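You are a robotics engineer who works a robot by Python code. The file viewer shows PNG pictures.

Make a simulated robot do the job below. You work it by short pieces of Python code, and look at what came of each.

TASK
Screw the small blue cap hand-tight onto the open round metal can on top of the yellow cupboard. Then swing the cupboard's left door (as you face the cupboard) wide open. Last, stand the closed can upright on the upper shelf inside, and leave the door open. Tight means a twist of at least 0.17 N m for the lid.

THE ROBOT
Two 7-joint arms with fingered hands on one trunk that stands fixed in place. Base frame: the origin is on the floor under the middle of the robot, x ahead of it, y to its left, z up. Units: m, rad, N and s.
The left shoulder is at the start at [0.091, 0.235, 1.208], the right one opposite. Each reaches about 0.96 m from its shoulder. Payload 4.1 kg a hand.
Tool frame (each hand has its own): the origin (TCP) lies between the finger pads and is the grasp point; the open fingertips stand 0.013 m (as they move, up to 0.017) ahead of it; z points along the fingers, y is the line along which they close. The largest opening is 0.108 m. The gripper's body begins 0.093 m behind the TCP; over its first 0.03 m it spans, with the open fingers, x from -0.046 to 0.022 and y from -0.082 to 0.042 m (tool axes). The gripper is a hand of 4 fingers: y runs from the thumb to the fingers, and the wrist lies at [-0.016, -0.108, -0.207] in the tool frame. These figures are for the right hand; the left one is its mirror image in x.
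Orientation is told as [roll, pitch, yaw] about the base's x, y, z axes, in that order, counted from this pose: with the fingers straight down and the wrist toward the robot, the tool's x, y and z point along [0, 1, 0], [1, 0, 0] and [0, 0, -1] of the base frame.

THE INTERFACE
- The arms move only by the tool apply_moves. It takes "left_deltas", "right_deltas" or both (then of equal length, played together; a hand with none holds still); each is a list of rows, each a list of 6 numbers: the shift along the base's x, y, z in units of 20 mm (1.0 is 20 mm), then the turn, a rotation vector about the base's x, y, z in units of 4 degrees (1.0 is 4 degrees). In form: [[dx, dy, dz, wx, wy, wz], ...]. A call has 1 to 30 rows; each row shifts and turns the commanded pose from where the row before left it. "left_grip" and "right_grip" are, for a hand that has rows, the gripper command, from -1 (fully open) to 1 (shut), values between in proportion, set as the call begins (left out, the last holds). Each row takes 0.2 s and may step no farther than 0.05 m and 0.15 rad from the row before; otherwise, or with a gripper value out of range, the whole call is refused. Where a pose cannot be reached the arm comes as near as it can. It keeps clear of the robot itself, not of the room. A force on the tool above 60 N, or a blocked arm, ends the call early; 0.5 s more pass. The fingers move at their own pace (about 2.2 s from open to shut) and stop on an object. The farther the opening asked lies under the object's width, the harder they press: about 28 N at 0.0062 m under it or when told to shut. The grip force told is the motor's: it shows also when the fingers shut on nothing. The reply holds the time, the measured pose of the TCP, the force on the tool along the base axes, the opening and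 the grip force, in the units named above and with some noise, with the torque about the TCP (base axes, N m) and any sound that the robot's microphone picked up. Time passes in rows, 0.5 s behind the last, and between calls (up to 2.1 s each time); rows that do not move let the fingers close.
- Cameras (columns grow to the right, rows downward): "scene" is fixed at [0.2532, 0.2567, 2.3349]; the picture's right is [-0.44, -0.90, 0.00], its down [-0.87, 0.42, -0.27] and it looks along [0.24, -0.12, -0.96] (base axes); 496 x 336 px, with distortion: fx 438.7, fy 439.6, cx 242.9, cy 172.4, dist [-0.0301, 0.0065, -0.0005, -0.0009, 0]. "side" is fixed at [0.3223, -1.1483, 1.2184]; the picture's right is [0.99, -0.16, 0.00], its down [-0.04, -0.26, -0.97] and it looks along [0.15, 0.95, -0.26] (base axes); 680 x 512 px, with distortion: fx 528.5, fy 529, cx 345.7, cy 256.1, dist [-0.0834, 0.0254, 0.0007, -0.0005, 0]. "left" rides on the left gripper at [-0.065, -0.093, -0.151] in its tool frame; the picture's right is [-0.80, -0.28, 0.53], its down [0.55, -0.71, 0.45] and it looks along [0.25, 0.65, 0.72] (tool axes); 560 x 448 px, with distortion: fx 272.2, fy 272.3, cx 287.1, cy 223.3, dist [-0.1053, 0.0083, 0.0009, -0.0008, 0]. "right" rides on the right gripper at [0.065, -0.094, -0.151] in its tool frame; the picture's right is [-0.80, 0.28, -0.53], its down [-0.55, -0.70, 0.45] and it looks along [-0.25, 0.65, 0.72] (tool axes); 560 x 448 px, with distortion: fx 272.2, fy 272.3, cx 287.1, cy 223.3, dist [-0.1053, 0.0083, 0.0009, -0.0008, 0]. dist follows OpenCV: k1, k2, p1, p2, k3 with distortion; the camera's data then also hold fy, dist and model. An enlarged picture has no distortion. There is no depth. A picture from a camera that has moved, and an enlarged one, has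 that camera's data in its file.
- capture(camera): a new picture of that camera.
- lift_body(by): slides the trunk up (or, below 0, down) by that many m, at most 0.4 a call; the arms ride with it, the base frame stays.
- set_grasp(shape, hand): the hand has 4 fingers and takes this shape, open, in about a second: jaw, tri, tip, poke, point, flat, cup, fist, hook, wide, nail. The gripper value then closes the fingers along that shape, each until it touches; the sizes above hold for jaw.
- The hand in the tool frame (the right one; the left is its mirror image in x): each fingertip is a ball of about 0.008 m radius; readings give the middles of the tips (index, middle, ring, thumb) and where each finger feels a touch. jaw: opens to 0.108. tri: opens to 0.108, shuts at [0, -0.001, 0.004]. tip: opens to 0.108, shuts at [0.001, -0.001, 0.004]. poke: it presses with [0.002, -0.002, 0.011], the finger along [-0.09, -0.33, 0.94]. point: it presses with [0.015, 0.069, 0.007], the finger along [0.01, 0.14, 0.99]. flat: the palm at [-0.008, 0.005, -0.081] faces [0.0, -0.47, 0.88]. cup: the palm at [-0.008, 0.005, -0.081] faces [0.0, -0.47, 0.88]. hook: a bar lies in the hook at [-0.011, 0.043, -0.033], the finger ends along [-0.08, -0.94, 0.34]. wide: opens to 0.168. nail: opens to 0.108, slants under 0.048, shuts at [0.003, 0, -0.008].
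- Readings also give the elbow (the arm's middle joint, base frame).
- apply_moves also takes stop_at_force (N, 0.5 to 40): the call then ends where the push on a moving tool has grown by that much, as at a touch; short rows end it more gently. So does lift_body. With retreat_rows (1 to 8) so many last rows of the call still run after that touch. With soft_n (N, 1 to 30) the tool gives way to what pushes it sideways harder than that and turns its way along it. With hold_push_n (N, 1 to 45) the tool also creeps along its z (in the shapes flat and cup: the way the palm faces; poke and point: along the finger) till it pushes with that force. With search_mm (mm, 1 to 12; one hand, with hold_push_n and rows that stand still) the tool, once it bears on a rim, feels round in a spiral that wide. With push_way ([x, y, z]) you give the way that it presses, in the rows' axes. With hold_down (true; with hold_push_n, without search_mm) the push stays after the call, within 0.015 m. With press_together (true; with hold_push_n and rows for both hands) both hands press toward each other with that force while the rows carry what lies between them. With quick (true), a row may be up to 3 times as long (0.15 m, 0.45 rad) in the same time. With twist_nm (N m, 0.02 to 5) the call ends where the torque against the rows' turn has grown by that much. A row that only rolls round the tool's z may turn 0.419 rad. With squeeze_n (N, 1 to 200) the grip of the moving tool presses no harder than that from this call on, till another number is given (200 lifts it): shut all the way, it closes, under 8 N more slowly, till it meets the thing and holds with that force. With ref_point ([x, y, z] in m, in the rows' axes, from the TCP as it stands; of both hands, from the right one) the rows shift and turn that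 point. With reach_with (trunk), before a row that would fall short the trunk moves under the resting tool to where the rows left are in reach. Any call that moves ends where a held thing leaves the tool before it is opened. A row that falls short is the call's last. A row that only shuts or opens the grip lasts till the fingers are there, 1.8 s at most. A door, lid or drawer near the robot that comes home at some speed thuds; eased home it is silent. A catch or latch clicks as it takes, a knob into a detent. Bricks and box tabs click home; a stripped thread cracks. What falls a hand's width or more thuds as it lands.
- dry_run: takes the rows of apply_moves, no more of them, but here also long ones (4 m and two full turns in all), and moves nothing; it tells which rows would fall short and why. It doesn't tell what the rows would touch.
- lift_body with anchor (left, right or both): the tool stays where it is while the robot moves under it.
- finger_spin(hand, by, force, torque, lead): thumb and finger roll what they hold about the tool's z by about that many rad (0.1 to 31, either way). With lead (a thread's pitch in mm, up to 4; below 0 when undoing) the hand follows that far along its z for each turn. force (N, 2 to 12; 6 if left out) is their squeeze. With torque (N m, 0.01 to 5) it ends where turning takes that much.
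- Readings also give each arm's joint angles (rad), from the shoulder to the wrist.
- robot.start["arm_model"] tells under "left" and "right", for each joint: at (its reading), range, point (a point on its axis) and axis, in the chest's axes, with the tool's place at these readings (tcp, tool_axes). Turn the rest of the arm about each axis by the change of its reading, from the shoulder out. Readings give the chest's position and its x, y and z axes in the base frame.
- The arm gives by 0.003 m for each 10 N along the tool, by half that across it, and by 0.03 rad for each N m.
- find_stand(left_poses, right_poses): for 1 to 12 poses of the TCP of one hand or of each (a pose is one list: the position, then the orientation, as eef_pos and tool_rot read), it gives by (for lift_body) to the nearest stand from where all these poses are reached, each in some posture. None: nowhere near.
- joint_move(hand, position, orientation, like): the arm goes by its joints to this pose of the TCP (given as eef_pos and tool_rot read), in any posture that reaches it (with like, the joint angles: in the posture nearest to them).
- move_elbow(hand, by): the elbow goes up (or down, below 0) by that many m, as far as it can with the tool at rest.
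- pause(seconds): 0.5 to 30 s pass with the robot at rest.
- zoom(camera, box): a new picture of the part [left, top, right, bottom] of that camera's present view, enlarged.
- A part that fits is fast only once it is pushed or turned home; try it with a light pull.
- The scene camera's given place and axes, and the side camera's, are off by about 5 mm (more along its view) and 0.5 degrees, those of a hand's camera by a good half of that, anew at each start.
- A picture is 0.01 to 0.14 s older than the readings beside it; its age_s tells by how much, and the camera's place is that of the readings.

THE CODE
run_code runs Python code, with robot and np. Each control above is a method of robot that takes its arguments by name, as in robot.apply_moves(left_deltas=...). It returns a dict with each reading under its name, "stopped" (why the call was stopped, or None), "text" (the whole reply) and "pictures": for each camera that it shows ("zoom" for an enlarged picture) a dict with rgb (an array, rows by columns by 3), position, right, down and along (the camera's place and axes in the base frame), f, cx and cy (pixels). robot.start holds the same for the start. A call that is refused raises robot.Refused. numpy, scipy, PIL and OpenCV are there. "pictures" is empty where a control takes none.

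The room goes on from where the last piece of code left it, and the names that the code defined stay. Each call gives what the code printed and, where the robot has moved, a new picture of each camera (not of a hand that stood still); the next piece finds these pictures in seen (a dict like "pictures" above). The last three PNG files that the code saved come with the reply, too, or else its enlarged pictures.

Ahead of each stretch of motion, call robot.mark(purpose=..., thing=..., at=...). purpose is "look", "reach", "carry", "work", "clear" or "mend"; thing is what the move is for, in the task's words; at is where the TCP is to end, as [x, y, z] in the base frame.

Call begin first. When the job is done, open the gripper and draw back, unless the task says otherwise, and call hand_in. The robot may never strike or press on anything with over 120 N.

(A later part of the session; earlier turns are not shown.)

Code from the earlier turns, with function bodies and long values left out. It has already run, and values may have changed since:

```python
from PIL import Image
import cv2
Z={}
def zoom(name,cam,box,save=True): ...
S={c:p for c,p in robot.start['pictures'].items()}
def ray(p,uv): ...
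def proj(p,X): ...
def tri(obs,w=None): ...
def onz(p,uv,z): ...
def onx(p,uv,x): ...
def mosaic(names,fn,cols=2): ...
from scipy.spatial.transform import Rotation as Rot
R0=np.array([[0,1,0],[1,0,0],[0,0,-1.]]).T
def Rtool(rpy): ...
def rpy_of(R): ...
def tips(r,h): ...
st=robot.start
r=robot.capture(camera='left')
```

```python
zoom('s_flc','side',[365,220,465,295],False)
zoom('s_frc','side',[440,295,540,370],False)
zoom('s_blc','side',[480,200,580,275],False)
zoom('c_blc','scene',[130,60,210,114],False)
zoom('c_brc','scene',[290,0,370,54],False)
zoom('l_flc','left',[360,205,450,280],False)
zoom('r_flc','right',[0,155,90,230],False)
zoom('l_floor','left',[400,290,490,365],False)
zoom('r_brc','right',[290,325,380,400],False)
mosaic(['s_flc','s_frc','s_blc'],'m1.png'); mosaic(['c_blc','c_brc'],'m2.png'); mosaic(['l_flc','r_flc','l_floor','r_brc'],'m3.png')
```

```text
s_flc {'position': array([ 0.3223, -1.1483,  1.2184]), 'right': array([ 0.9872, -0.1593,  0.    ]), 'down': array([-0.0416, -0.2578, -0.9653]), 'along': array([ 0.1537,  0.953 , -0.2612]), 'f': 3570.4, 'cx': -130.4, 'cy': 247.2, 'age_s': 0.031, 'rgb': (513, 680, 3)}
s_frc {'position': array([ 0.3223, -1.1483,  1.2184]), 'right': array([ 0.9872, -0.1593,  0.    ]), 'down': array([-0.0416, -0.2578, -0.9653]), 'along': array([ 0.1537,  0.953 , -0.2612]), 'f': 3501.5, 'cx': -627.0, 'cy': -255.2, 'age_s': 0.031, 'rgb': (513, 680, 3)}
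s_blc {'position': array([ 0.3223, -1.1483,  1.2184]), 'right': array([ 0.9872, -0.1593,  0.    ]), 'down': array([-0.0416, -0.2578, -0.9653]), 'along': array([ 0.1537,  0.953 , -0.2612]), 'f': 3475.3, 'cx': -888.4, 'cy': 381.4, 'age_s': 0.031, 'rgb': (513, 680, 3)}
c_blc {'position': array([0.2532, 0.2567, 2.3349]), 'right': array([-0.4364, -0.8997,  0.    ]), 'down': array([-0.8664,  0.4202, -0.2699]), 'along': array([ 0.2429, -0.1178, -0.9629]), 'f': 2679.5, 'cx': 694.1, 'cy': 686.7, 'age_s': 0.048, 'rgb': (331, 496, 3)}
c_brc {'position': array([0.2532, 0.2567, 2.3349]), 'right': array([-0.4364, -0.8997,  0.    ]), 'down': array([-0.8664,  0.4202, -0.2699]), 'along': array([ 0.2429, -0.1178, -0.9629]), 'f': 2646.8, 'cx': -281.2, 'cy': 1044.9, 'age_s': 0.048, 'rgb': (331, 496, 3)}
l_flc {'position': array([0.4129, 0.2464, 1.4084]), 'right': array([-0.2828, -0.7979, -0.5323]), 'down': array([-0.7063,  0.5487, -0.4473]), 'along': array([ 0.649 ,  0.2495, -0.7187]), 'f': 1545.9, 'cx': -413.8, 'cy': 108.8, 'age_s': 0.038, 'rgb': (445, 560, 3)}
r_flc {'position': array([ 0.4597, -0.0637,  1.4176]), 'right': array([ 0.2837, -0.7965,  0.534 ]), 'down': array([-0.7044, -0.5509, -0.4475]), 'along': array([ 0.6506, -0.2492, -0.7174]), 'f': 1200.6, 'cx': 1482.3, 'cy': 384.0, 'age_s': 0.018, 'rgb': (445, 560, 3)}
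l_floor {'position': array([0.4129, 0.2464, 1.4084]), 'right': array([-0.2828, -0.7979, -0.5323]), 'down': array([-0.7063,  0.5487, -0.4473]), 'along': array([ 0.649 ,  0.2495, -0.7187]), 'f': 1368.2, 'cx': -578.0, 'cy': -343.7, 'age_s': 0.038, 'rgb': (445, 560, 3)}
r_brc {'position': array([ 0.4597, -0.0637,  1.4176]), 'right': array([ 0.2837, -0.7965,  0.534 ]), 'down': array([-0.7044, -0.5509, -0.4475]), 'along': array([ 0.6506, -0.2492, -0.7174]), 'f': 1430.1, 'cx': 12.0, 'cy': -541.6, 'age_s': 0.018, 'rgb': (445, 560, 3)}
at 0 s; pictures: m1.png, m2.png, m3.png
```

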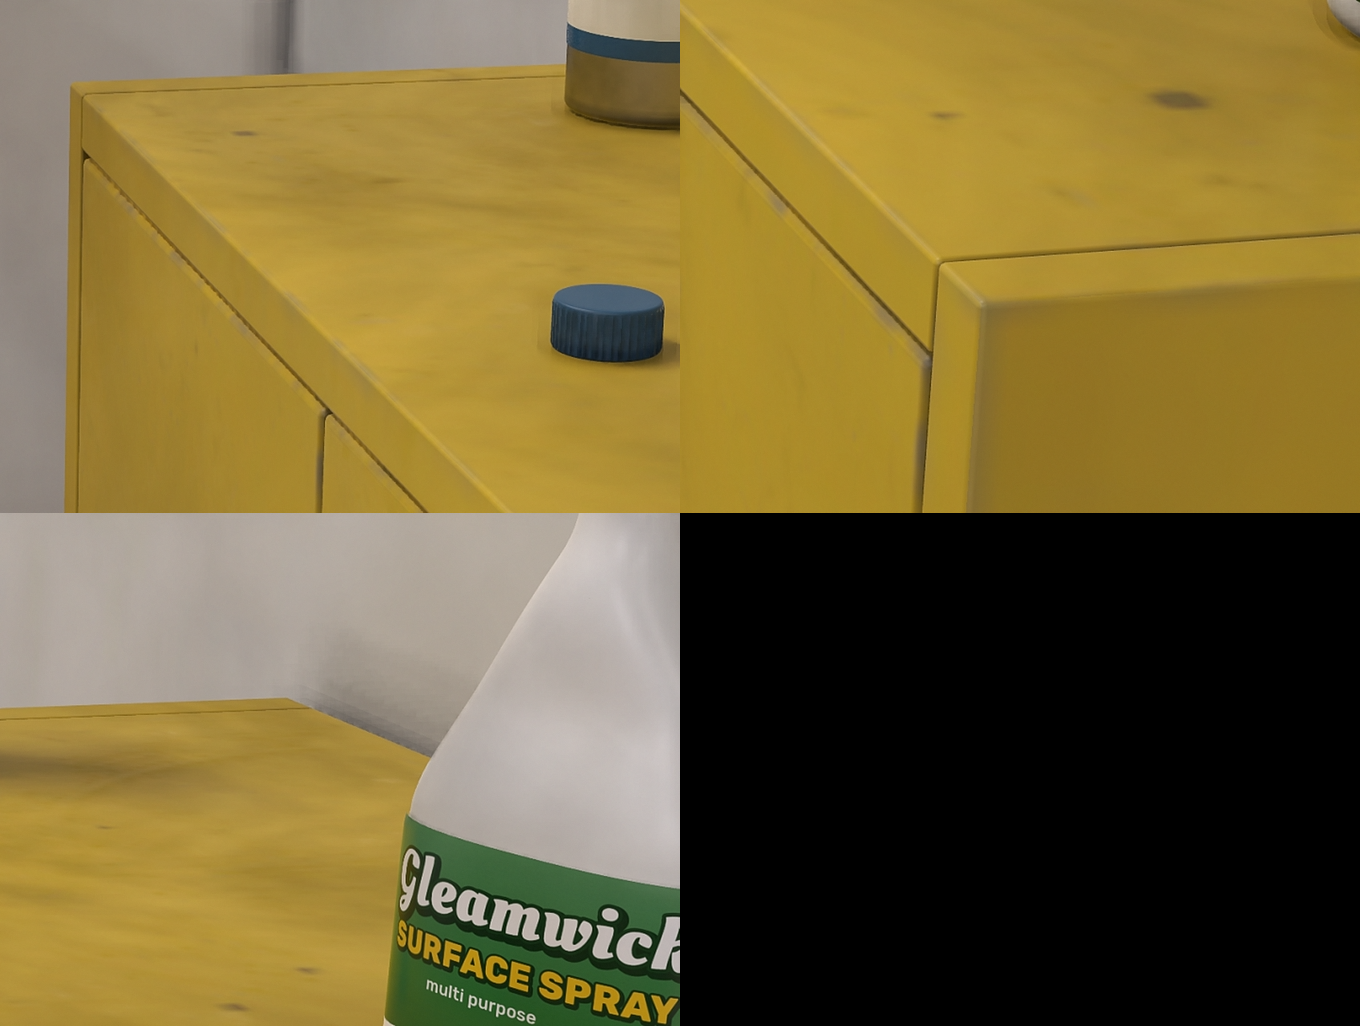

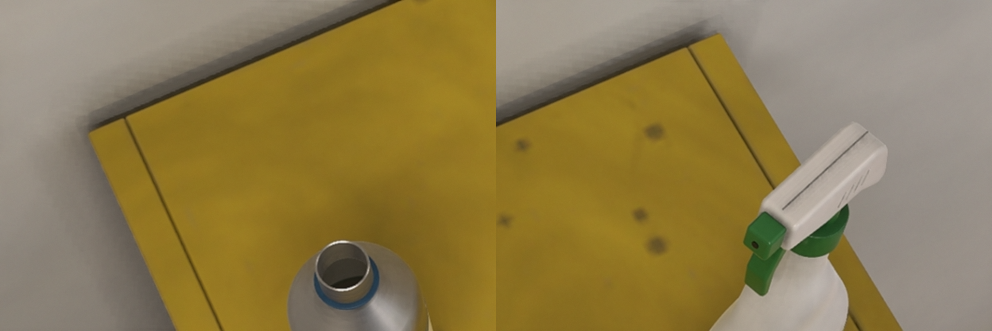

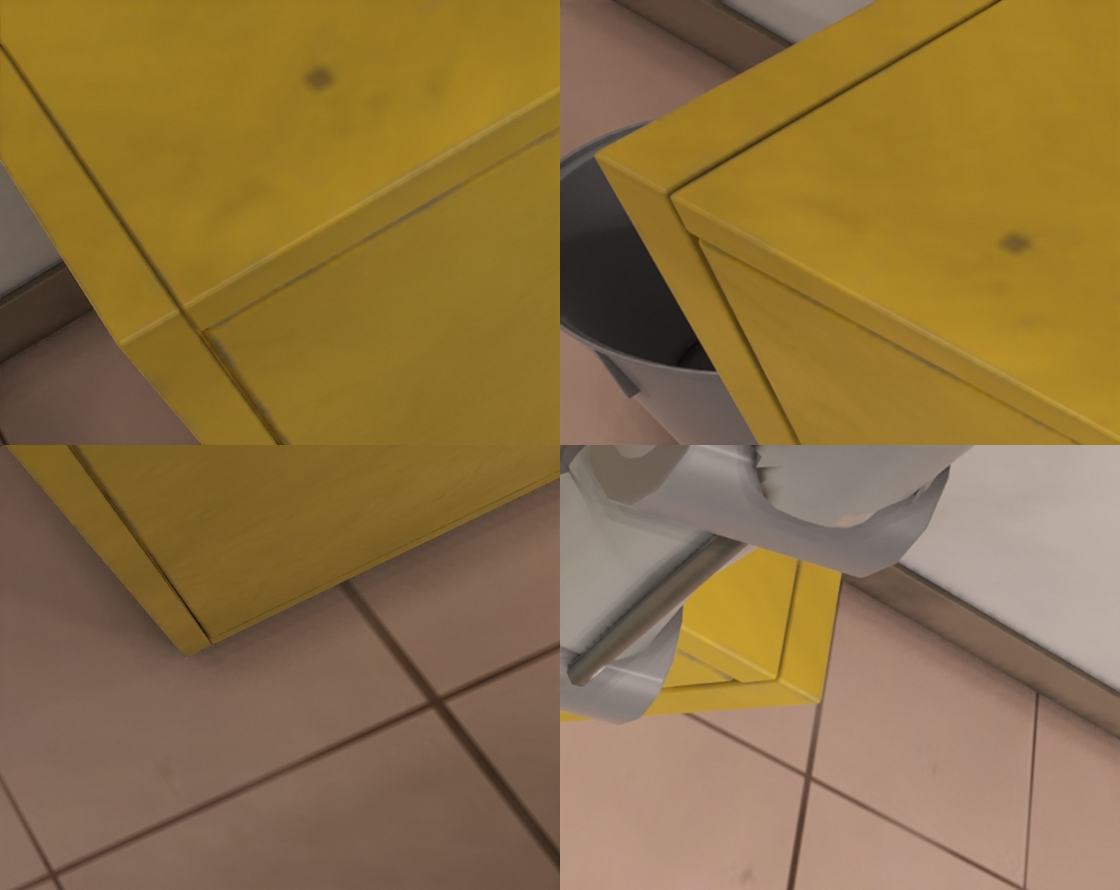

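```python
from scipy.optimize import least_squares
camof={'s':'side','c':'scene','l':'left','r':'right'}
OBS={
'mouth':[('s_can',337.5,63.5),('c_can',222.5,101),('l_can',186,96),('r_can',311.5,85)],
'cap':[('s_cap',335,218),('c_cap',247,140),('l_cap',344,202),('r_cap',291,216)],
'Lht':[('s_handle',305,135),('c_handle',195,186),('l_handle',279,241),('r_handle',211,147)],
'Lhb':[('s_handle',299,322),('c_handle',186,224),('l_handle',254,318),('r_handle',184,189)],
'Rht':[('s_handle',355,227),('c_handle',307,134),('l_handle',462,145),('r_handle',381,233)],
'Rhb':[('s_handle',349,426),('c_handle',292,175),('l_handle',416,234),('r_handle',336,264)],
'gapt':[('s_cap',80,320),('c_cap',258,292),('l_cap',435,420),('r_cap',61,403)],
'gapb':[('c_handle',202,317),('r_handle',176,318)],
'blc':[('l_can',32,233),('r_can',384,114),('s_blc',287,185),('c_blc',88,132)],
'bls':[('l_can',62,209),('r_can',414,138),('s_blc',312,195),('c_blc',125,117)],
'fls':[('s_flc',85,95),('l_flc',181,309),('r_flc',109,194),('c_lfing',271,62)],
'spot1':[('s_flc',244,133),('l_flc',318,78),('r_flc',455,243)],
'frs':[('s_frc',260,263),('r_brc',218,233)],
'spot2':[('c_can',408,86),('l_can',496,157)],
'spot3':[('c_cap',327,36),('l_cap',435,55),('r_cap',513,241)],
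'spot4':[('l_cap',182,69),('r_cap',486,46)],
'spot5':[('c_can',143,239),('l_can',187,412),('r_can',176,265)],
'floor':[('l_floor',187,211)],
}
KNOWN=[('l_fing','left',0,370,223),('l_fing','left',1,277,289),('l_fing','left',2,168,335),('l_thumb','left',3,272,262),
('r_fing','right',0,145,236),('r_fing','right',1,240,300),('r_fing','right',2,346,345),('r_thumb','right',3,272,228),
('s_fing','right',3,287,342),('s_fing','left',3,66,400),('s_fing','right',2,602,334),('c_rfing','right',0,134,100)]
cams=['side','scene','left','right']
def adj(p,d):
    q=dict(p); Rr=Rot.from_rotvec(d[3:]).as_matrix()
    q['position']=np.array(p['position'])+d[:3]
    for k in('right','down','along'): q[k]=Rr@np.array(p[k])
    return q
names=list(OBS)
X0=[]
for n in names:
    o=OBS[n]
    X0.append(tri([(Z[a],(u,v)) for a,u,v in o])[0] if len(o)>1 else onz(Z[o[0][0]],o[0][1:],0))
def res(x,verbose=False):
    D={c:x[6*i:6*i+6] for i,c in enumerate(cams)}
    X=dict(zip(names,x[24:-1].reshape(-1,3))); zt=x[-1]
    r=[]
    for c in cams:
        sp,sr=(0.005,0.007) if c in('side','scene') else (0.003,0.005)
        r+=list(D[c][:3]/sp)+list(D[c][3:]/sr)
    for n in names:
        for a,u,v in OBS[n]:
            e=proj(adj(Z[a],D[camof[a[0]]]),X[n])-[u,v]; r+=list(e/1.5)
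            if verbose and np.abs(e).max()>2: print(n,a,e.round(1))
    for a,h,i,u,v in KNOWN:
        e=proj(adj(Z[a],D[camof[a[0]]]),tips(st,h)[i])-[u,v]; r+=list(e/(12 if 'thumb' in a else 5))
        if verbose: print('tip',a,i,e.round(1))
    for n in ['blc','bls','fls','spot1','frs','spot2','spot3','spot4','spot5']: r.append((X[n][2]-zt)/0.0007)
    for a,b in [('Lht','Lhb'),('Rht','Rhb'),('gapt','gapb')]: r+=list((X[a]-X[b])[:2]/0.001)
    r.append((X['Lht'][2]-X['Rht'][2])/0.0005); r.append(X['floor'][2]/0.001)
    return np.array(r)
sol=least_squares(res,np.r_[np.zeros(24),np.ravel(X0),0.9],loss='soft_l1')
res(sol.x,True)
D={c:sol.x[6*i:6*i+6] for i,c in enumerate(cams)}
X=dict(zip(names,sol.x[24:-1].reshape(-1,3)))
cov=np.linalg.inv(sol.jac.T@sol.jac); sd=np.sqrt(np.diag(cov))
for c in cams: print(c,(D[c]*1000).round(1))
for i,n in enumerate(names): print(n,X[n].round(4),(sd[24+3*i:27+3*i]*1000).round(1))
print('top',sol.x[-1])
```

```text
tip l_fing 0 [3.7 2.2]
tip l_fing 1 [-0.5 -0.1]
tip l_fing 2 [-0.5  5.5]
tip l_thumb 3 [-4.2 -5.6]
tip r_fing 0 [0.5 0.3]
tip r_fing 1 [ 6.3 -1.5]
tip r_fing 2 [0.6 3.7]
tip r_thumb 3 [ -6. -11.]
tip s_fing 3 [-3.  -2.4]
tip s_fing 3 [-2.7 -1.6]
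tip s_fing 2 [ 1.2 -1.1]
tip c_rfing 0 [0.6 1.6]
side [-0.4 -3.9  2.5 -0.2  1.2 -1. ]
scene [ 0.3  3.8 -0.3  5.8 -5.4 10.6]
left [-5.5 -1.1 -2.4  0.2  2.  -1.3]
right [-2.6 -0.   2.9  4.2  0.3  1.7]
mouth [0.8592 0.1841 1.0761] [1.6 0.9 1.4]
cap [ 0.721  -0.1303  0.9131] [1.3 0.9 1.7]
Lht [ 0.6382 -0.054   0.6088] [1.5 1.  2.8]
Lhb [ 0.6382 -0.0537  0.4978] [1.6 1.1 3.3]
Rht [ 0.6381 -0.1471  0.6088] [1.5 1.2 2.8]
Rhb [ 0.6384 -0.1468  0.4978] [1.6 1.2 3.3]
gapt [ 0.64   -0.0999  0.8708] [1.2 0.9 1.8]
gapb [ 0.64   -0.1001  0.0674] [ 1.6  1.4 11. ]
blc [1.0893 0.2758 0.8967] [2.4 1.4 1.9]
bls [1.0889 0.2524 0.897 ] [2.4 1.4 1.9]
fls [0.6392 0.2519 0.8966] [1.2 0.9 1.8]
spot1 [0.6858 0.1714 0.8972] [1.3 0.8 1.8]
frs [ 0.6406 -0.4526  0.897 ] [1.4 1.8 1.8]
spot2 [0.9035 0.0605 0.8969] [1.9 1.1 1.9]
spot3 [ 0.7692 -0.2139  0.897 ] [1.5 1.2 1.9]
spot4 [ 0.8423 -0.1687  0.897 ] [1.7 1.2 1.9]
spot5 [0.8799 0.2573 0.8972] [1.9 1.1 1.9]
floor [0.6447 0.2755 0.    ] [2.6 2.4 1. ]
top 0.8969550500514538
at 0 s; pictures: none, as the robot has not moved
```

```python
def A(n): return adj(Z[n],D[camof[n[0]]])
SA={c:adj(S[c],D[c]) for c in S}
ZT=0.897
def circ(c,r,n=60):
    a=np.linspace(0,2*np.pi,n); return np.array(c)+np.c_[r*np.cos(a),r*np.sin(a),0*a]
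def draw(p,curves,scale=1):
    im=p['rgb'].copy()
    if scale!=1: im=cv2.resize(im,None,fx=scale,fy=scale,interpolation=cv2.INTER_CUBIC)
    for c in curves:
        uv=proj(p,np.atleast_2d(c))
        for u,v in uv:
            cv2.circle(im,(int(round((u+.5)*scale-.5)),int(round((v+.5)*scale-.5))),1,(255,0,0),-1)
    return im
m=X['mouth']; cp=X['cap']
can=[circ(m,0.0149),circ([m[0],m[1],ZT],0.0375),circ([m[0],m[1],m[2]-0.018],0.0178),circ([m[0],m[1],ZT+0.12],0.0378)]
Image.fromarray(np.hstack([draw(A('s_can'),can)[:445],draw(A('r_can'),can)])).save('m1.png')
capc=[circ(cp,0.018),circ([cp[0],cp[1],ZT],0.018)]
Image.fromarray(np.hstack([draw(A('s_cap'),capc)[:445],draw(A('r_cap'),capc)])).save('m2.png')
# handle apex
o,d=ray(A('s_handle'),(228,238)); print('handle apex',o+d*(-0.054-o[1])/d[1])
for uv in [(217,238),(239,238),(236,170),(233,300),(260,147),(260,318)]:
    o,d=ray(A('s_handle'),uv); print(uv,(o+d*(-0.054-o[1])/d[1]).round(4))
print('spray base',onz(SA['side'],(563,303),ZT),onz(SA['scene'],(328,74),ZT))
print('spray top',tri([(SA['side'],(575,148)),(A('c_brc'),(320,165))]))
print('base corners',tri([(SA['side'],(200,452)),(SA['scene'],(274,279))]),tri([(SA['side'],(251,478)),(SA['scene'],(316,260))]))
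zoom('c_base','scene',[230,230,400,336])
```

```text
handle apex [ 0.5979174  -0.054       0.55219861]
(217, 238) [ 0.592  -0.054   0.5528]
(239, 238) [ 0.6039 -0.054   0.5516]
(236, 170) [ 0.6014 -0.054   0.5916]
(233, 300) [ 0.6014 -0.054   0.515 ]
(260, 147) [ 0.614  -0.054   0.6038]
(260, 318) [ 0.6164 -0.054   0.5027]
spray base [ 0.8441 -0.351   0.897 ] [ 0.8291 -0.3417  0.897 ]
spray top (array([ 0.8419, -0.3424,  1.1687]), [0.8, 0.8])
base corners (array([0.199 , 0.1083, 0.354 ]), [70.1, 70.1]) (array([ 0.265 , -0.0793,  0.3933]), [3.2, 3.2])
c_base {'position': array([0.2532, 0.2567, 2.3349]), 'right': array([-0.4364, -0.8997,  0.    ]), 'down': array([-0.8664,  0.4202, -0.2699]), 'along': array([ 0.2429, -0.1178, -0.9629]), 'f': 1269.2, 'cx': 37.2, 'cy': -156.2, 'age_s': 0.048, 'rgb': (331, 496, 3)}
at 0 s; pictures: m1.png, m2.png, c_base.png
```

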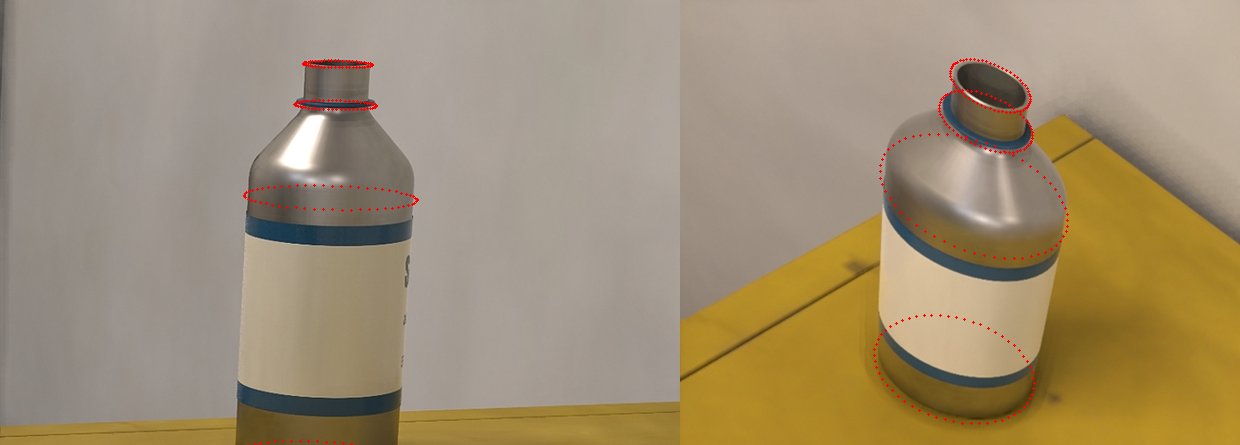

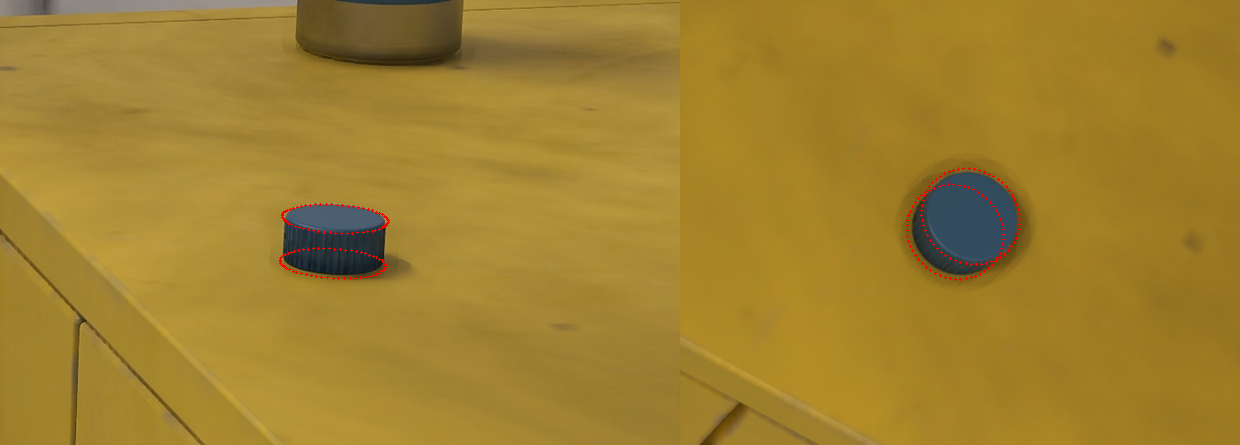

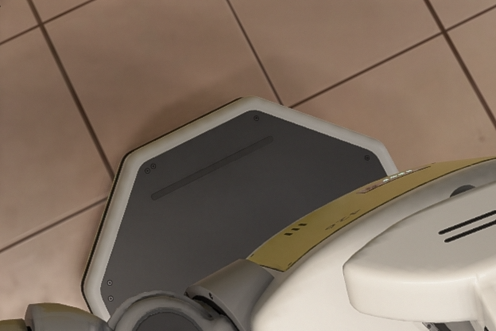

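```python
for z in (0.2,0.25,0.3):
    print(z,[onz(A('c_base'),uv,z).tolist() for uv in [(125,157),(250,97),(385,147),(83,288)]], [onz(SA['side'],uv,z).tolist() for uv in [(200,452),(251,478)]])
AM=st['arm_model']
def fk(h,q,chest=None,full=False):
    m=AM[h]; Rm=np.eye(3); t=np.zeros(3); pts=[]; axs=[]
    for i in range(7):
        p=Rm@np.array(m['point'][i])+t; a=Rm@np.array(m['axis'][i]); a/=np.linalg.norm(a)
        pts.append(p); axs.append(a)
        Ri=Rot.from_rotvec(a*(q[i]-m['at'][i])).as_matrix()
        Rm=Ri@Rm; t=Ri@(t-p)+p
    tcp=Rm@np.array(m['tcp'])+t; R=Rm@np.array(m['tool_axes']).T
    C=np.array(st['chest axes']).T; c0=np.array(st['chest position']) if chest is None else np.array([0.0044,0.0005,chest])
    if full: return C@tcp+c0, C@R, np.array(pts)@C.T+c0, np.array(axs)@C.T
    return C@tcp+c0, C@R
for h in('left','right'):
    p,R,pts,axs=fk(h,st[h+'_joint angles'],full=True); print(h,p.round(4),rpy_of(R).round(3)); print(pts.round(3)); print('wrist in tool',(R.T@(pts[5]-p)).round(3),(R.T@(pts[6]-p)).round(3),(R.T@axs[6]).round(3))
def ik(h,p,R,q0,chest=None,wq=0.01):
    lo,hi=np.array(AM[h]['range']).T
    def f(q):
        pp,RR=fk(h,q,chest); return np.r_[(pp-p)*10,Rot.from_matrix(RR@R.T).as_rotvec()*2,wq*(q-q0)]
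    s=least_squares(f,np.clip(q0,lo+1e-3,hi-1e-3),bounds=(lo,hi))
    e=f(s.x); return s.x, np.linalg.norm(e[:3])/10, np.linalg.norm(e[3:6])/2
import inspect
print([a for a in dir(robot) if not a.startswith('_')])
```

```text
0.2 [[0.2645, 0.1147, 0.2], [0.2627, -0.1147, 0.2], [0.0974, -0.2763, 0.2], [0.1116, 0.2649, 0.2]] [[0.0956, 0.3202, 0.2], [0.2556, 0.1713, 0.2]]
0.25 [[0.2642, 0.1181, 0.25], [0.2624, -0.1059, 0.25], [0.101, -0.2637, 0.25], [0.1149, 0.2648, 0.25]] [[0.1067, 0.2481, 0.25], [0.2588, 0.1065, 0.25]]
0.3 [[0.264, 0.1216, 0.3], [0.2622, -0.0971, 0.3], [0.1047, -0.2511, 0.3], [0.1183, 0.2647, 0.3]] [[0.1177, 0.176, 0.3], [0.2621, 0.0417, 0.3]]
left [0.4999 0.3097 1.2588] [ 0.001 -0.003  0.   ]
[[0.07  0.165 1.193]
 [0.09  0.234 1.207]
 [0.135 0.339 1.225]
 [0.257 0.571 1.287]
 [0.324 0.523 1.361]
 [0.391 0.326 1.465]
 [0.424 0.326 1.422]]
wrist in tool [ 0.016 -0.108 -0.207] [ 0.016 -0.075 -0.163] [ 0.    -0.602 -0.799]
right [ 0.5485 -0.1301  1.2704] [ 0.001 -0.003 -0.   ]
[[ 0.07  -0.166  1.193]
 [ 0.092 -0.233  1.215]
 [ 0.178 -0.302  1.246]
 [ 0.391 -0.442  1.334]
 [ 0.439 -0.367  1.399]
 [ 0.44  -0.146  1.477]
 [ 0.473 -0.146  1.433]]
wrist in tool [-0.016 -0.108 -0.207] [-0.016 -0.075 -0.163] [0.    0.602 0.799]
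['Refused', 'start']
at 0 s; pictures: none, as the robot has not moved
```

```python
from scipy.spatial.transform import Slerp
d2r=np.pi/180
def Rz(a): return Rot.from_euler('z',a,degrees=True).as_matrix()
def Ry(a): return Rot.from_euler('y',a,degrees=True).as_matrix()
def Rx(a): return Rot.from_euler('x',a,degrees=True).as_matrix()
def Rdown(yaw): return Rz(yaw)@R0
def Rside(h,head,pitch=0):
    # fingers level along heading, index on top; pitch>0 tips the fingers down
    B=np.array([[0,0,1],[0,-1,0],[1,0,0.]]).T if h=='right' else np.array([[0,0,-1],[0,1,0],[1,0,0.]]).T
    return Rz(head)@Ry(pitch)@B
def rows_of(poses):
    out=[]
    for (p0,Ra),(p1,Rb) in zip(poses[:-1],poses[1:]):
        out.append(list((np.array(p1)-p0)/0.02)+list(Rot.from_matrix(Rb@Ra.T).as_rotvec()/(4*d2r)))
    return [[float(x) for x in r] for r in out]
def line(a,b,n,ease=False):
    s=np.linspace(0,1,n+1)
    if ease: s=0.5*s+0.5*(3*s*s-2*s**3)
    rv=Rot.from_matrix(b[1]@a[1].T).as_rotvec()
    return [(np.array(a[0])+(np.array(b[0])-a[0])*t,Rot.from_rotvec(rv*t).as_matrix()@a[1]) for t in s]
def pose(r,h): return np.array(r[h+'_eef_pos']),Rtool(r[h+'_tool_rot'])
L0=pose(st,'left'); Rr0=pose(st,'right')
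CAN=np.array([0.8592,0.1841]); CAP=np.array([0.721,-0.1303])
r=robot.dry_run(left_deltas=rows_of([L0,(np.r_[CAP,0.91],Rdown(-45)),(np.r_[CAN,1.13],Rdown(0)),(np.r_[CAN,1.075],Rdown(0)),(np.r_[CAN,1.075],Rdown(-30))]))
print(r)
for head,pit in [(45,15),(55,15),(60,20),(50,0)]:
    Rg=Rside('right',head,pit); g=np.r_[CAN,0.975]+0.012*np.r_[np.cos(head*d2r),np.sin(head*d2r),0]
    r=robot.dry_run(right_deltas=rows_of([Rr0,(g-0.09*Rg[:,2],Rg),(g,Rg)]))
    print(head,pit,r['text'])
    q,e1,e2=ik('right',g,Rg,np.array(st['right_joint angles'])); print(q.round(2),e1,e2,fk('right',q,full=True)[2][[3,5]].round(3))
```

```text
{'stopped': None, 'text': 'left hand would fall short: row 4 (row 4: joint 7 at its end (1 is at the shoulder); short by 0.0 m and 0.314 rad; another posture of the arm reaches the last pose; with reach_with the robot looks for a place from which the rows are in reach)\nleft fingertips at the last pose, as now bent (base frame): [[0.908, 0.144, 1.072], [0.918, 0.16, 1.072], [0.927, 0.176, 1.076], [0.81, 0.219, 1.074]]', 'left hand would fall short': 'row 4 (row 4: joint 7 at its end (1 is at the shoulder); short by 0.0 m and 0.314 rad; another posture of the arm reaches the last pose; with reach_with the robot looks for a place from which the rows are in reach)', 'left fingertips at the last pose, as now bent (base frame)': [[0.908, 0.144, 1.072], [0.918, 0.16, 1.072], [0.927, 0.176, 1.076], [0.81, 0.219, 1.074]], 'pictures': {}}
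45 15 every row is in reach
right fingertips at the last pose, as now bent (base frame): [[0.913, 0.154, 0.984], [0.91, 0.149, 0.965], [0.904, 0.143, 0.949], [0.823, 0.236, 0.968]]
[ 1.59 -0.01 -1.72  0.68 -2.86  0.8   0.1 ] 1.7239573138281493e-05 0.00025287539819046986 [[ 0.448 -0.094  1.173]
 [ 0.647  0.125  1.013]]
55 15 every row is in reach
right fingertips at the last pose, as now bent (base frame): [[0.918, 0.164, 0.984], [0.916, 0.159, 0.965], [0.911, 0.152, 0.949], [0.814, 0.229, 0.968]]
[ 1.67  0.02 -1.97  0.74 -2.86  0.61  0.33] 2.452043659524566e-05 0.0005621694612407512 [[ 0.452 -0.1    1.198]
 [ 0.66   0.089  1.013]]
60 20 right hand would fall short: row 1 (row 1: joint 5 at its end (1 is at the shoulder); short by 0.02 m and 0.052 rad; another posture of the arm reaches the last pose; with reach_with the robot looks for a place from which the rows are in reach)
right fingertips at the last pose, as now bent (base frame): [[0.919, 0.17, 0.983], [0.917, 0.164, 0.965], [0.912, 0.155, 0.95], [0.81, 0.224, 0.968]]
[ 1.56  0.13 -1.63  0.76 -2.86  0.51 -0.13] 4.117857051020824e-05 0.0009112314796478118 [[ 0.464 -0.144  1.179]
 [ 0.672  0.075  1.031]]
50 0 right hand would fall short: row 1, 2 (row 1: joint 5 at its end (1 is at the shoulder); short by 0.141 m and 0.506 rad; another posture of the arm reaches the last pose; with reach_with the robot looks for a place from which the rows are in reach)
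right fingertips at the last pose, as now bent (base frame): [[0.914, 0.157, 0.985], [0.915, 0.156, 0.966], [0.912, 0.153, 0.948], [0.82, 0.234, 0.969]]
[ 1.05 -0.19 -0.43  0.39 -1.75 -0.42 -2.53] 1.0222487553889745e-05 0.0001141735986607473 [[ 0.39  -0.094  1.011]
 [ 0.651  0.104  0.959]]
at 0 s; pictures: scene, side
```

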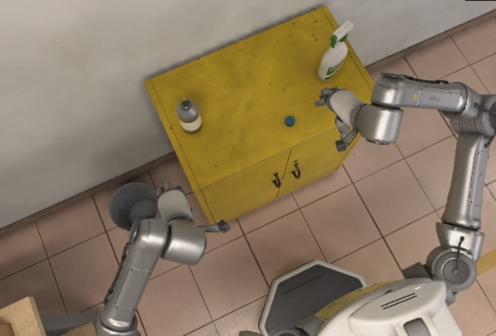

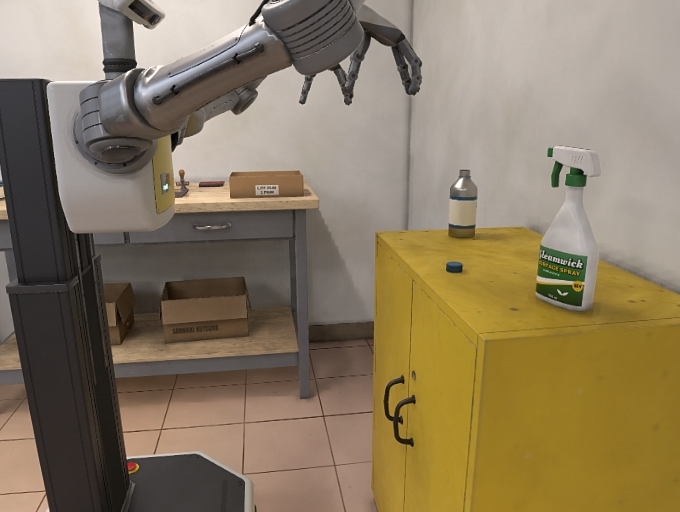

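```python
def jac(h,q,chest=None):
    p,R,pts,axs=fk(h,q,chest,True)
    J=np.vstack([np.cross(axs,p-pts).T,axs.T]); return p,R,J,pts
def nik(h,p,R,q0,chest=None,it=40,lim=True):
    q=np.array(q0,float); lo,hi=np.array(AM[h]['range']).T
    for k in range(it):
        pp,RR,J,_=jac(h,q,chest); e=np.r_[p-pp,Rot.from_matrix(R@RR.T).as_rotvec()*0.3]; J=J.copy(); J[3:]*=0.3
        if np.linalg.norm(e)<1e-4: break
        dq=J.T@np.linalg.solve(J@J.T+1e-4*np.eye(6),e); dq*=min(1,0.4/np.abs(dq).max())
        q=q+dq
        if lim: q=np.clip(q,lo,hi)
    return q,np.linalg.norm(e)
rng=np.random.default_rng(0)
def families(h,p,R,chest=None,n=60,show=True):
    lo,hi=np.array(AM[h]['range']).T; out=[]
    for k in range(n):
        q,e=nik(h,p,R,rng.uniform(lo,hi),chest,it=50)
        if e<1e-3:
            el=fk(h,q,chest,True)[2][3]; out.append((q,el))
    out.sort(key=lambda a:(np.sign(a[0][5]),a[1][2]))
    last=None
    for q,el in out:
        if last is None or np.abs(q-last).max()>0.35:
            if show: print('  ',q.round(2),el.round(2))
            last=q
    return out
Rg=Rside('right',45,15); g=np.r_[CAN,0.975]+0.012*Rg[:,2]
print('right at can'); families('right',g,Rg);
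print('left at can'); families('left',np.r_[CAN,1.075],Rdown(0));
print('left at cap'); families('left',np.r_[CAP,0.91],Rdown(-45));
```

```text
right at can
   [ 1.03 -0.32 -0.23  0.52 -1.17 -0.52  2.81] [ 0.37 -0.06  1.01]
   [ 1.11 -0.13 -0.92  0.6  -0.6  -0.7   3.  ] [ 0.4  -0.1   1.02]
   [ 1.31  0.02 -1.58  0.71 -0.13 -0.82 -2.95] [ 0.44 -0.13  1.08]
   [ 1.69 -0.05 -2.5   0.85  0.44 -0.77 -2.33] [ 0.45 -0.08  1.19]
   [ 0.98 -0.3   0.01  0.9   2.43  0.57 -1.09] [ 0.37 -0.08  1.  ]
   [ 1.09 -0.11 -0.46  0.86  2.63  0.73 -0.73] [ 0.41 -0.12  1.02]
   [ 1.23  0.   -0.86  0.82  2.85  0.81 -0.44] [ 0.44 -0.13  1.07]
   [ 1.59 -0.01 -1.73  0.67 -2.86  0.79  0.11] [ 0.45 -0.09  1.17]
left at can
   [ 1.24  0.21 -0.07  1.    0.2  -1.56  0.29] [0.46 0.23 1.11]
   [ 1.36 -0.02  0.5   0.89 -0.31 -1.49  0.01] [0.46 0.15 1.13]
   [ 1.26  0.47 -0.56  1.11  0.65 -1.47  0.58] [0.46 0.31 1.14]
   [ 1.42 -0.08  0.72  0.86 -0.49 -1.44 -0.08] [0.45 0.13 1.15]
   [ 1.3   0.55 -0.73  1.13  0.79 -1.41  0.66] [0.46 0.33 1.16]
   [ 1.6  -0.15  1.23  0.8  -0.89 -1.29 -0.22] [0.45 0.09 1.19]
   [ 1.39  0.66 -0.99  1.17  0.98 -1.29  0.77] [0.46 0.35 1.2 ]
   [ 1.63  0.76 -1.52  1.21  1.31 -1.01  0.92] [0.45 0.36 1.28]
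   [ 1.9  -0.09  2.15  0.75 -1.63 -0.96 -0.31] [0.44 0.08 1.28]
   [ 2.01 -0.    2.57  0.76 -2.02 -0.8  -0.27] [0.44 0.1  1.32]
   [ 1.83  0.74 -1.92  1.22  1.57 -0.79  0.96] [0.44 0.34 1.34]
   [1.28 0.09 0.63 1.02 2.86 1.55 2.92] [0.46 0.2  1.11]
   [ 1.41 -0.1   1.1   1.12  2.48  1.46  2.67] [0.45 0.13 1.13]
   [ 1.27  0.41 -0.06  0.87 -2.77  1.48 -3.  ] [0.46 0.3  1.14]
   [ 1.51  0.69 -1.07  0.76 -1.91  1.15 -2.74] [0.46 0.35 1.24]
   [ 1.8   0.71 -1.96  0.77 -1.16  0.82 -2.75] [0.45 0.33 1.32]
   [2.07 0.01 2.57 1.21 1.51 0.74 2.29] [0.43 0.1  1.34]
   [ 1.9   0.67 -2.26  0.8  -0.85  0.71 -2.82] [0.44 0.31 1.35]
   [ 1.98  0.61 -2.57  0.86 -0.48  0.6  -2.96] [0.44 0.29 1.37]
left at cap
   [ 0.98 -0.39  0.03  1.15  0.04 -1.45 -0.28] [0.35 0.04 1.  ]
   [ 1.02  0.01 -0.61  1.27  0.57 -1.33  0.17] [0.41 0.17 1.  ]
   [ 1.31  0.33 -1.24  1.35  1.   -0.96  0.58] [0.46 0.24 1.12]
   [ 1.81  0.32 -2.07  1.38  1.35 -0.33  0.98] [0.47 0.19 1.29]
   [ 2.08 -0.02 -2.55  1.08 -2.86 -0.24 -0.54] [0.41 0.05 1.33]
   [ 0.98 -0.15  0.01  1.08 -2.86  1.4   2.76] [0.39 0.13 0.99]
   [ 1.08  0.08 -0.42  1.01 -2.48  1.25  3.  ] [0.43 0.19 1.03]
   [ 1.84  0.27 -2.29  1.05 -0.47  0.28  2.88] [0.46 0.17 1.29]
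   [ 1.94  0.21 -2.49  1.24  0.41  0.12  2.18] [0.45 0.15 1.31]
   [ 1.98  0.19 -2.47  1.35  1.06  0.02  1.56] [0.45 0.13 1.32]
   [ 2.06  0.09 -2.53  1.37  1.8   0.06  0.97] [0.43 0.09 1.34]
at 0 s; pictures: none, as the robot has not moved
```

```python
def caps(h,q,chest=None,openw=0.062):
    p,R,pts,axs=fk(h,q,chest,True); sg=1 if h=='right' else -1
    T=lambda x,y,z: p+R@np.array([sg*x,y,z])
    fe=pts[5]-sg*0.065*axs[5]
    a5=axs[4]*(1 if h=='right' else -1); fb=fe-a5*((fe-pts[3])@a5)
    return {'upper':(pts[1],pts[3],0.06),'fore':(fb,fe,0.045),'elb':(pts[3],fb,0.06),'wr':(pts[5]+sg*0.015*axs[5],fe-sg*0.005*axs[5],0.048),
      'palm':(pts[5],T(-0.012,0.0,-0.11),0.038),'cam':(T(0.03,-0.09,-0.17),T(0.07,-0.098,-0.158),0.02),
      'thumb':(T(-0.005,-0.05,-0.11),T(-0.005,-openw,0.003),0.012),'f1':(T(0.01,0.035,-0.09),T(0.009,openw,0.004),0.018),'f3':(T(-0.035,0.035,-0.09),T(-0.028,openw,0.0),0.018)}
def samp(c,n=12): return c[0]+np.linspace(0,1,n)[:,None]*(c[1]-c[0])
def armdist(A_,B_):
    best=(9,'')
    for ka,a in A_.items():
        for kb,b in B_.items():
            d=np.linalg.norm(samp(a)[:,None]-samp(b)[None],axis=2).min()-a[2]-b[2]
            if d<best[0]: best=(round(d,3),ka+'-'+kb)
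    return best
def boxdist(A_,lo,hi):
    best=(9,'')
    for k,a in A_.items():
        P=samp(a); d=np.linalg.norm(np.maximum(0,np.maximum(np.array(lo)-P,P-np.array(hi))),axis=1).min()-a[2]
        if d<best[0]: best=(round(d,3),k)
    return best
CUP=([0.64,-0.476,0],[1.09,0.276,0.897]); SPRAY=([0.78,-0.40,0.897],[0.89,-0.29,1.175])
qL0=np.array(st['left_joint angles']); qR0=np.array(st['right_joint angles'])
def track(h,q,poses,chest=None):
    qs=[];es=[]
    for p,R in poses:
        q,e=nik(h,p,R,q,chest); qs.append(q); es.append(e)
    return np.array(qs),max(es)
for yaw in(0,-15,-30):
    qs,e=track('left',qL0,line(L0,(np.r_[CAP,0.91],Rdown(yaw)),15)); print('L cap',yaw,qs[-1].round(2),round(e,4),fk('left',qs[-1],full=True)[2][3].round(2))
qs,e=track('left',qL0,line(L0,(np.r_[CAP,0.91],Rdown(-10)),15)); qLc=qs[-1]; CL=caps('left',qLc)
for p,hd,pt in [([0.58,-0.30,1.10],35,15),([0.60,-0.32,1.05],25,10),([0.60,-0.30,1.15],20,0),([0.55,-0.25,1.0],45,10),([0.62,-0.33,1.1],15,15)]:
    print(p,hd,pt)
    out=families('right',np.array(p),Rside('right',hd,pt),n=50,show=False)
    for q,el in out[::2]:
        if q[5]<0 and q[6]<-1 and q[4]<2:
            path=np.array([fk('right',qR0+(q-qR0)*t)[0] for t in np.linspace(0,1,15)])
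            u=(path[-1]-path[0]); u/=np.linalg.norm(u); dev=np.linalg.norm((path-path[0])-np.outer((path-path[0])@u,u),axis=1).max()
            print('  ',q.round(2),el.round(2),'dev',dev.round(2),'len',np.linalg.norm(np.diff(path,axis=0),axis=1).sum().round(2),'xmax',path[:,0].max().round(2),armdist(CL,caps('right',q)))
```

```text
L cap 0 [ 1.35  0.18 -1.01  1.03 -2.48  1.35 -2.08] 0.0 [0.46 0.18 1.13]
L cap -15 [ 1.31  0.23 -0.98  1.06 -2.39  1.21 -2.36] 0.0 [0.46 0.21 1.12]
L cap -30 [ 1.28  0.26 -0.94  1.04 -2.25  1.1  -2.7 ] 0.0 [0.46 0.22 1.11]
[0.58, -0.3, 1.1] 35 15
   [ 0.93  1.62 -1.46  2.46 -0.35 -1.14 -2.88] [ 0.19 -0.61  1.24] dev 0.15 len 0.52 xmax 0.59 (np.float64(0.065), 'cam-thumb')
   [ 1.87  1.55 -2.57  2.43 -0.48 -1.2  -2.51] [ 0.23 -0.57  1.34] dev 0.18 len 0.52 xmax 0.58 (np.float64(0.065), 'cam-thumb')
[0.6, -0.32, 1.05] 25 10
   [ 0.49  1.34 -1.05  2.33 -0.46 -1.32 -3.  ] [ 0.2  -0.6   1.11] dev 0.15 len 0.59 xmax 0.62 (np.float64(0.06), 'cam-thumb')
   [ 0.49  1.34 -1.05  2.33 -0.46 -1.32 -3.  ] [ 0.2  -0.6   1.11] dev 0.15 len 0.59 xmax 0.62 (np.float64(0.06), 'cam-thumb')
   [ 0.49  1.34 -1.05  2.33 -0.46 -1.32 -3.  ] [ 0.2  -0.6   1.11] dev 0.15 len 0.59 xmax 0.62 (np.float64(0.06), 'cam-thumb')
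   [ 0.72  1.42 -1.34  2.34 -0.47 -1.37 -2.85] [ 0.22 -0.6   1.16] dev 0.16 len 0.58 xmax 0.62 (np.float64(0.06), 'cam-thumb')
   [ 1.7   1.32 -2.56  2.33 -0.43 -1.53 -2.3 ] [ 0.31 -0.54  1.31] dev 0.21 len 0.64 xmax 0.62 (np.float64(0.06), 'cam-thumb')
   [ 1.7   1.32 -2.57  2.33 -0.43 -1.53 -2.29] [ 0.31 -0.53  1.31] dev 0.22 len 0.64 xmax 0.62 (np.float64(0.06), 'cam-thumb')
[0.6, -0.3, 1.15] 20 0
   [ 0.69  1.3  -1.07  2.43 -0.41 -1.57 -3.  ] [ 0.24 -0.58  1.13] dev 0.12 len 0.65 xmax 0.61 (np.float64(0.069), 'cam-thumb')
   [ 0.69  1.3  -1.07  2.43 -0.41 -1.57 -3.  ] [ 0.24 -0.58  1.13] dev 0.12 len 0.65 xmax 0.61 (np.float64(0.069), 'cam-thumb')
   [ 1.55  1.41 -2.13  2.45 -0.34 -1.68 -2.49] [ 0.29 -0.56  1.29] dev 0.16 len 0.65 xmax 0.61 (np.float64(0.069), 'cam-thumb')
   [ 1.89  1.29 -2.57  2.45 -0.29 -1.71 -2.25] [ 0.31 -0.51  1.36] dev 0.19 len 0.68 xmax 0.61 (np.float64(0.069), 'cam-thumb')
[0.55, -0.25, 1.0] 45 10
   [ 0.22  1.28 -0.91  2.29 -0.73 -0.91 -3.  ] [ 0.15 -0.6   1.07] dev 0.16 len 0.47 xmax 0.56 (np.float64(0.086), 'cam-f1')
   [ 1.51  1.3  -2.52  2.28 -0.83 -1.4  -2.29] [ 0.31 -0.54  1.27] dev 0.21 len 0.54 xmax 0.56 (np.float64(0.086), 'cam-f1')
   [ 1.55  1.28 -2.57  2.28 -0.82 -1.42 -2.26] [ 0.32 -0.54  1.27] dev 0.22 len 0.54 xmax 0.56 (np.float64(0.086), 'cam-f1')
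[0.62, -0.33, 1.1] 15 15
   [ 0.9   1.38 -1.3   2.41 -0.13 -1.61 -3.  ] [ 0.26 -0.58  1.18] dev 0.13 len 0.72 xmax 0.64 (np.float64(0.06), 'cam-thumb')
   [ 0.9   1.38 -1.3   2.41 -0.13 -1.61 -3.  ] [ 0.26 -0.58  1.18] dev 0.13 len 0.72 xmax 0.64 (np.float64(0.06), 'cam-thumb')
   [ 0.9   1.38 -1.3   2.41 -0.13 -1.61 -3.  ] [ 0.26 -0.58  1.18] dev 0.13 len 0.72 xmax 0.64 (np.float64(0.06), 'cam-thumb')
   [ 1.29  1.43 -1.78  2.42 -0.1  -1.6  -2.78] [ 0.27 -0.57  1.25] dev 0.15 len 0.71 xmax 0.64 (np.float64(0.06), 'cam-thumb')
   [ 1.51  1.42 -2.04  2.42 -0.09 -1.59 -2.67] [ 0.28 -0.56  1.29] dev 0.16 len 0.71 xmax 0.64 (np.float64(0.06), 'cam-thumb')
   [-1.03  2.57  0.44  2.33  0.06 -1.44 -2.28] [ 0.29 -0.48  1.39] dev 0.13 len 0.46 xmax 0.63 (np.float64(0.06), 'cam-thumb')
at 0 s; pictures: none, as the robot has not moved
```

```python
qs,e=track('left',qLc,line((np.r_[CAP,0.91],Rdown(-10)),(np.r_[CAN,1.115],Rdown(15)),15)); qLh=qs[-1]; CH=caps('left',qLh); print('L hover',qLh.round(2),e,fk('left',qLh,full=True)[2][3].round(2))
Rg=Rside('right',45,18); g=np.r_[CAN,0.99]+0.009*np.r_[np.cos(45*d2r),np.sin(45*d2r),0]
pre=g-0.09*Rg[:,2]
for q,el in families('right',g,Rg,n=80,show=False):
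    C=caps('right',q)
    if q[6]<-1.5 or q[4]<-2.5: print(q.round(2),el.round(2),'cup',boxdist(C,*CUP),'L',armdist(CH,C))
print()
for f in (0.0,0.25,0.5):
    W=(np.array([0.58,-0.27,1.25]),line(Rr0,(g,Rg),100)[int(f*100)][1])
    qs,e=track('right',qR0,line(Rr0,W,8)); qW=qs[-1]
    print(f,'wait',qW.round(2),armdist(CL,caps('right',qW)))
    qs,e=track('right',qW,line(W,(pre,Rg),20)+line((pre,Rg),(g,Rg),4)); print(qs[::3].round(2),e)
    print(robot.dry_run(right_deltas=rows_of([Rr0,W]+line(W,(pre,Rg),15)[1:]+[(g,Rg)]))['text'])
```

```text
L hover [ 1.52  0.61 -0.8   0.75 -2.28  1.39 -2.52] 3.2131351386688126e-05 [0.46 0.32 1.24]
[ 1.39  0.07 -1.66  0.83  0.04 -0.88 -3.  ] [ 0.45 -0.14  1.11] cup (np.float64(0.03), 'wr') L (np.float64(0.061), 'thumb-cam')
[ 1.39  0.07 -1.66  0.83  0.04 -0.88 -3.  ] [ 0.45 -0.14  1.11] cup (np.float64(0.03), 'wr') L (np.float64(0.061), 'thumb-cam')
[ 1.39  0.07 -1.66  0.83  0.04 -0.88 -3.  ] [ 0.45 -0.14  1.11] cup (np.float64(0.03), 'wr') L (np.float64(0.061), 'thumb-cam')
[ 1.39  0.07 -1.66  0.83  0.04 -0.88 -3.  ] [ 0.45 -0.14  1.11] cup (np.float64(0.03), 'wr') L (np.float64(0.061), 'thumb-cam')
[ 1.39  0.07 -1.66  0.83  0.04 -0.88 -3.  ] [ 0.45 -0.14  1.11] cup (np.float64(0.03), 'wr') L (np.float64(0.061), 'thumb-cam')
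[ 1.76 -0.02 -2.48  0.94  0.5  -0.75 -2.39] [ 0.45 -0.09  1.22] cup (np.float64(0.048), 'f3') L (np.float64(0.061), 'thumb-cam')
[ 1.8  -0.05 -2.57  0.94  0.54 -0.73 -2.33] [ 0.44 -0.08  1.23] cup (np.float64(0.048), 'f3') L (np.float64(0.061), 'thumb-cam')
[ 1.57  0.06 -1.57  0.75 -2.86  0.83 -0.08] [ 0.46 -0.12  1.18] cup (np.float64(0.048), 'f3') L (np.float64(0.061), 'thumb-cam')
[ 1.57  0.06 -1.57  0.75 -2.86  0.83 -0.08] [ 0.46 -0.12  1.18] cup (np.float64(0.048), 'f3') L (np.float64(0.061), 'thumb-cam')
[ 1.57  0.06 -1.57  0.75 -2.86  0.83 -0.08] [ 0.46 -0.12  1.18] cup (np.float64(0.048), 'f3') L (np.float64(0.061), 'thumb-cam')
[ 1.57  0.06 -1.57  0.75 -2.86  0.83 -0.08] [ 0.46 -0.12  1.18] cup (np.float64(0.048), 'f3') L (np.float64(0.061), 'thumb-cam')
[ 1.57  0.06 -1.57  0.75 -2.86  0.83 -0.08] [ 0.46 -0.12  1.18] cup (np.float64(0.048), 'f3') L (np.float64(0.061), 'thumb-cam')
[ 1.57  0.06 -1.57  0.75 -2.86  0.83 -0.08] [ 0.46 -0.12  1.18] cup (np.float64(0.048), 'f3') L (np.float64(0.061), 'thumb-cam')
[ 1.57  0.06 -1.57  0.75 -2.86  0.83 -0.08] [ 0.46 -0.12  1.18] cup (np.float64(0.048), 'f3') L (np.float64(0.061), 'thumb-cam')
[ 1.58  0.06 -1.58  0.75 -2.86  0.83 -0.08] [ 0.46 -0.11  1.18] cup (np.float64(0.048), 'f3') L (np.float64(0.061), 'thumb-cam')
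[ 1.58  0.05 -1.6   0.75 -2.84  0.83 -0.06] [ 0.46 -0.11  1.18] cup (np.float64(0.048), 'f3') L (np.float64(0.061), 'thumb-cam')
[ 1.71 -0.02 -1.95  0.69 -2.59  0.75  0.13] [ 0.44 -0.08  1.21] cup (np.float64(0.048), 'f3') L (np.float64(0.061), 'thumb-cam')

0.0 wait [ 1.45  1.3  -0.69  1.75 -1.73  1.68 -2.4 ] (np.float64(0.145), 'wr-f1')
[[ 1.45  1.3  -0.69  1.75 -1.73  1.68 -2.4 ]
 [ 1.39  1.21 -0.7   1.8  -1.84  1.55 -2.12]
 [ 1.33  1.09 -0.72  1.83 -2.    1.45 -1.84]
 [ 1.28  0.95 -0.75  1.84 -2.22  1.37 -1.57]
 [ 1.22  0.78 -0.77  1.81 -2.48  1.32 -1.31]
 [ 1.16  0.6  -0.8   1.72 -2.77  1.27 -1.08]
 [ 1.44  0.51 -1.29  1.53 -2.86  1.15 -0.4 ]
 [ 1.63  0.33 -1.63  1.32 -2.86  1.1   0.05]
 [ 1.59  0.14 -1.6   0.93 -2.86  0.92 -0.03]] 0.004560963238740573
every row is in reach
right fingertips at the last pose, as now bent (base frame): [[0.911, 0.152, 0.998], [0.908, 0.147, 0.98], [0.901, 0.141, 0.964], [0.82, 0.234, 0.983]]
0.25 wait [ 1.27  1.41 -0.55  1.86 -1.7   1.47 -2.11] (np.float64(0.159), 'wr-f1')
[[ 1.27  1.41 -0.55  1.86 -1.7   1.47 -2.11]
 [ 1.25  1.28 -0.59  1.92 -1.88  1.39 -1.84]
 [ 1.23  1.13 -0.65  1.94 -2.09  1.35 -1.58]
 [ 1.2   0.96 -0.7   1.93 -2.34  1.33 -1.35]
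 [ 1.16  0.78 -0.75  1.87 -2.59  1.31 -1.16]
 [ 1.12  0.58 -0.79  1.75 -2.84  1.27 -0.99]
 [ 1.49  0.51 -1.38  1.53 -2.86  1.15 -0.28]
 [ 1.63  0.33 -1.63  1.32 -2.86  1.1   0.05]
 [ 1.59  0.14 -1.6   0.93 -2.86  0.92 -0.03]] 0.005075935218473229
every row is in reach
right fingertips at the last pose, as now bent (base frame): [[0.911, 0.152, 0.998], [0.908, 0.147, 0.98], [0.901, 0.141, 0.964], [0.82, 0.234, 0.983]]
0.5 wait [ 1.05  1.52 -0.41  1.98 -1.74  1.22 -1.77] (np.float64(0.15), 'wr-thumb')
[[ 1.05  1.52 -0.41  1.98 -1.74  1.22 -1.77]
 [ 1.1   1.34 -0.5   2.04 -1.99  1.25 -1.51]
 [ 1.12  1.15 -0.58  2.05 -2.23  1.29 -1.3 ]
 [ 1.12  0.95 -0.66  2.01 -2.48  1.32 -1.14]
 [ 1.11  0.76 -0.73  1.92 -2.71  1.32 -1.01]
 [ 1.2   0.63 -0.92  1.77 -2.86  1.26 -0.76]
 [ 1.55  0.5  -1.46  1.53 -2.86  1.15 -0.17]
 [ 1.63  0.33 -1.63  1.32 -2.86  1.1   0.05]
 [ 1.59  0.14 -1.6   0.93 -2.86  0.92 -0.03]] 0.006054090648501596
every row is in reach
right fingertips at the last pose, as now bent (base frame): [[0.911, 0.152, 0.998], [0.908, 0.147, 0.98], [0.901, 0.141, 0.964], [0.82, 0.234, 0.983]]
at 0 s; pictures: scene, side
```

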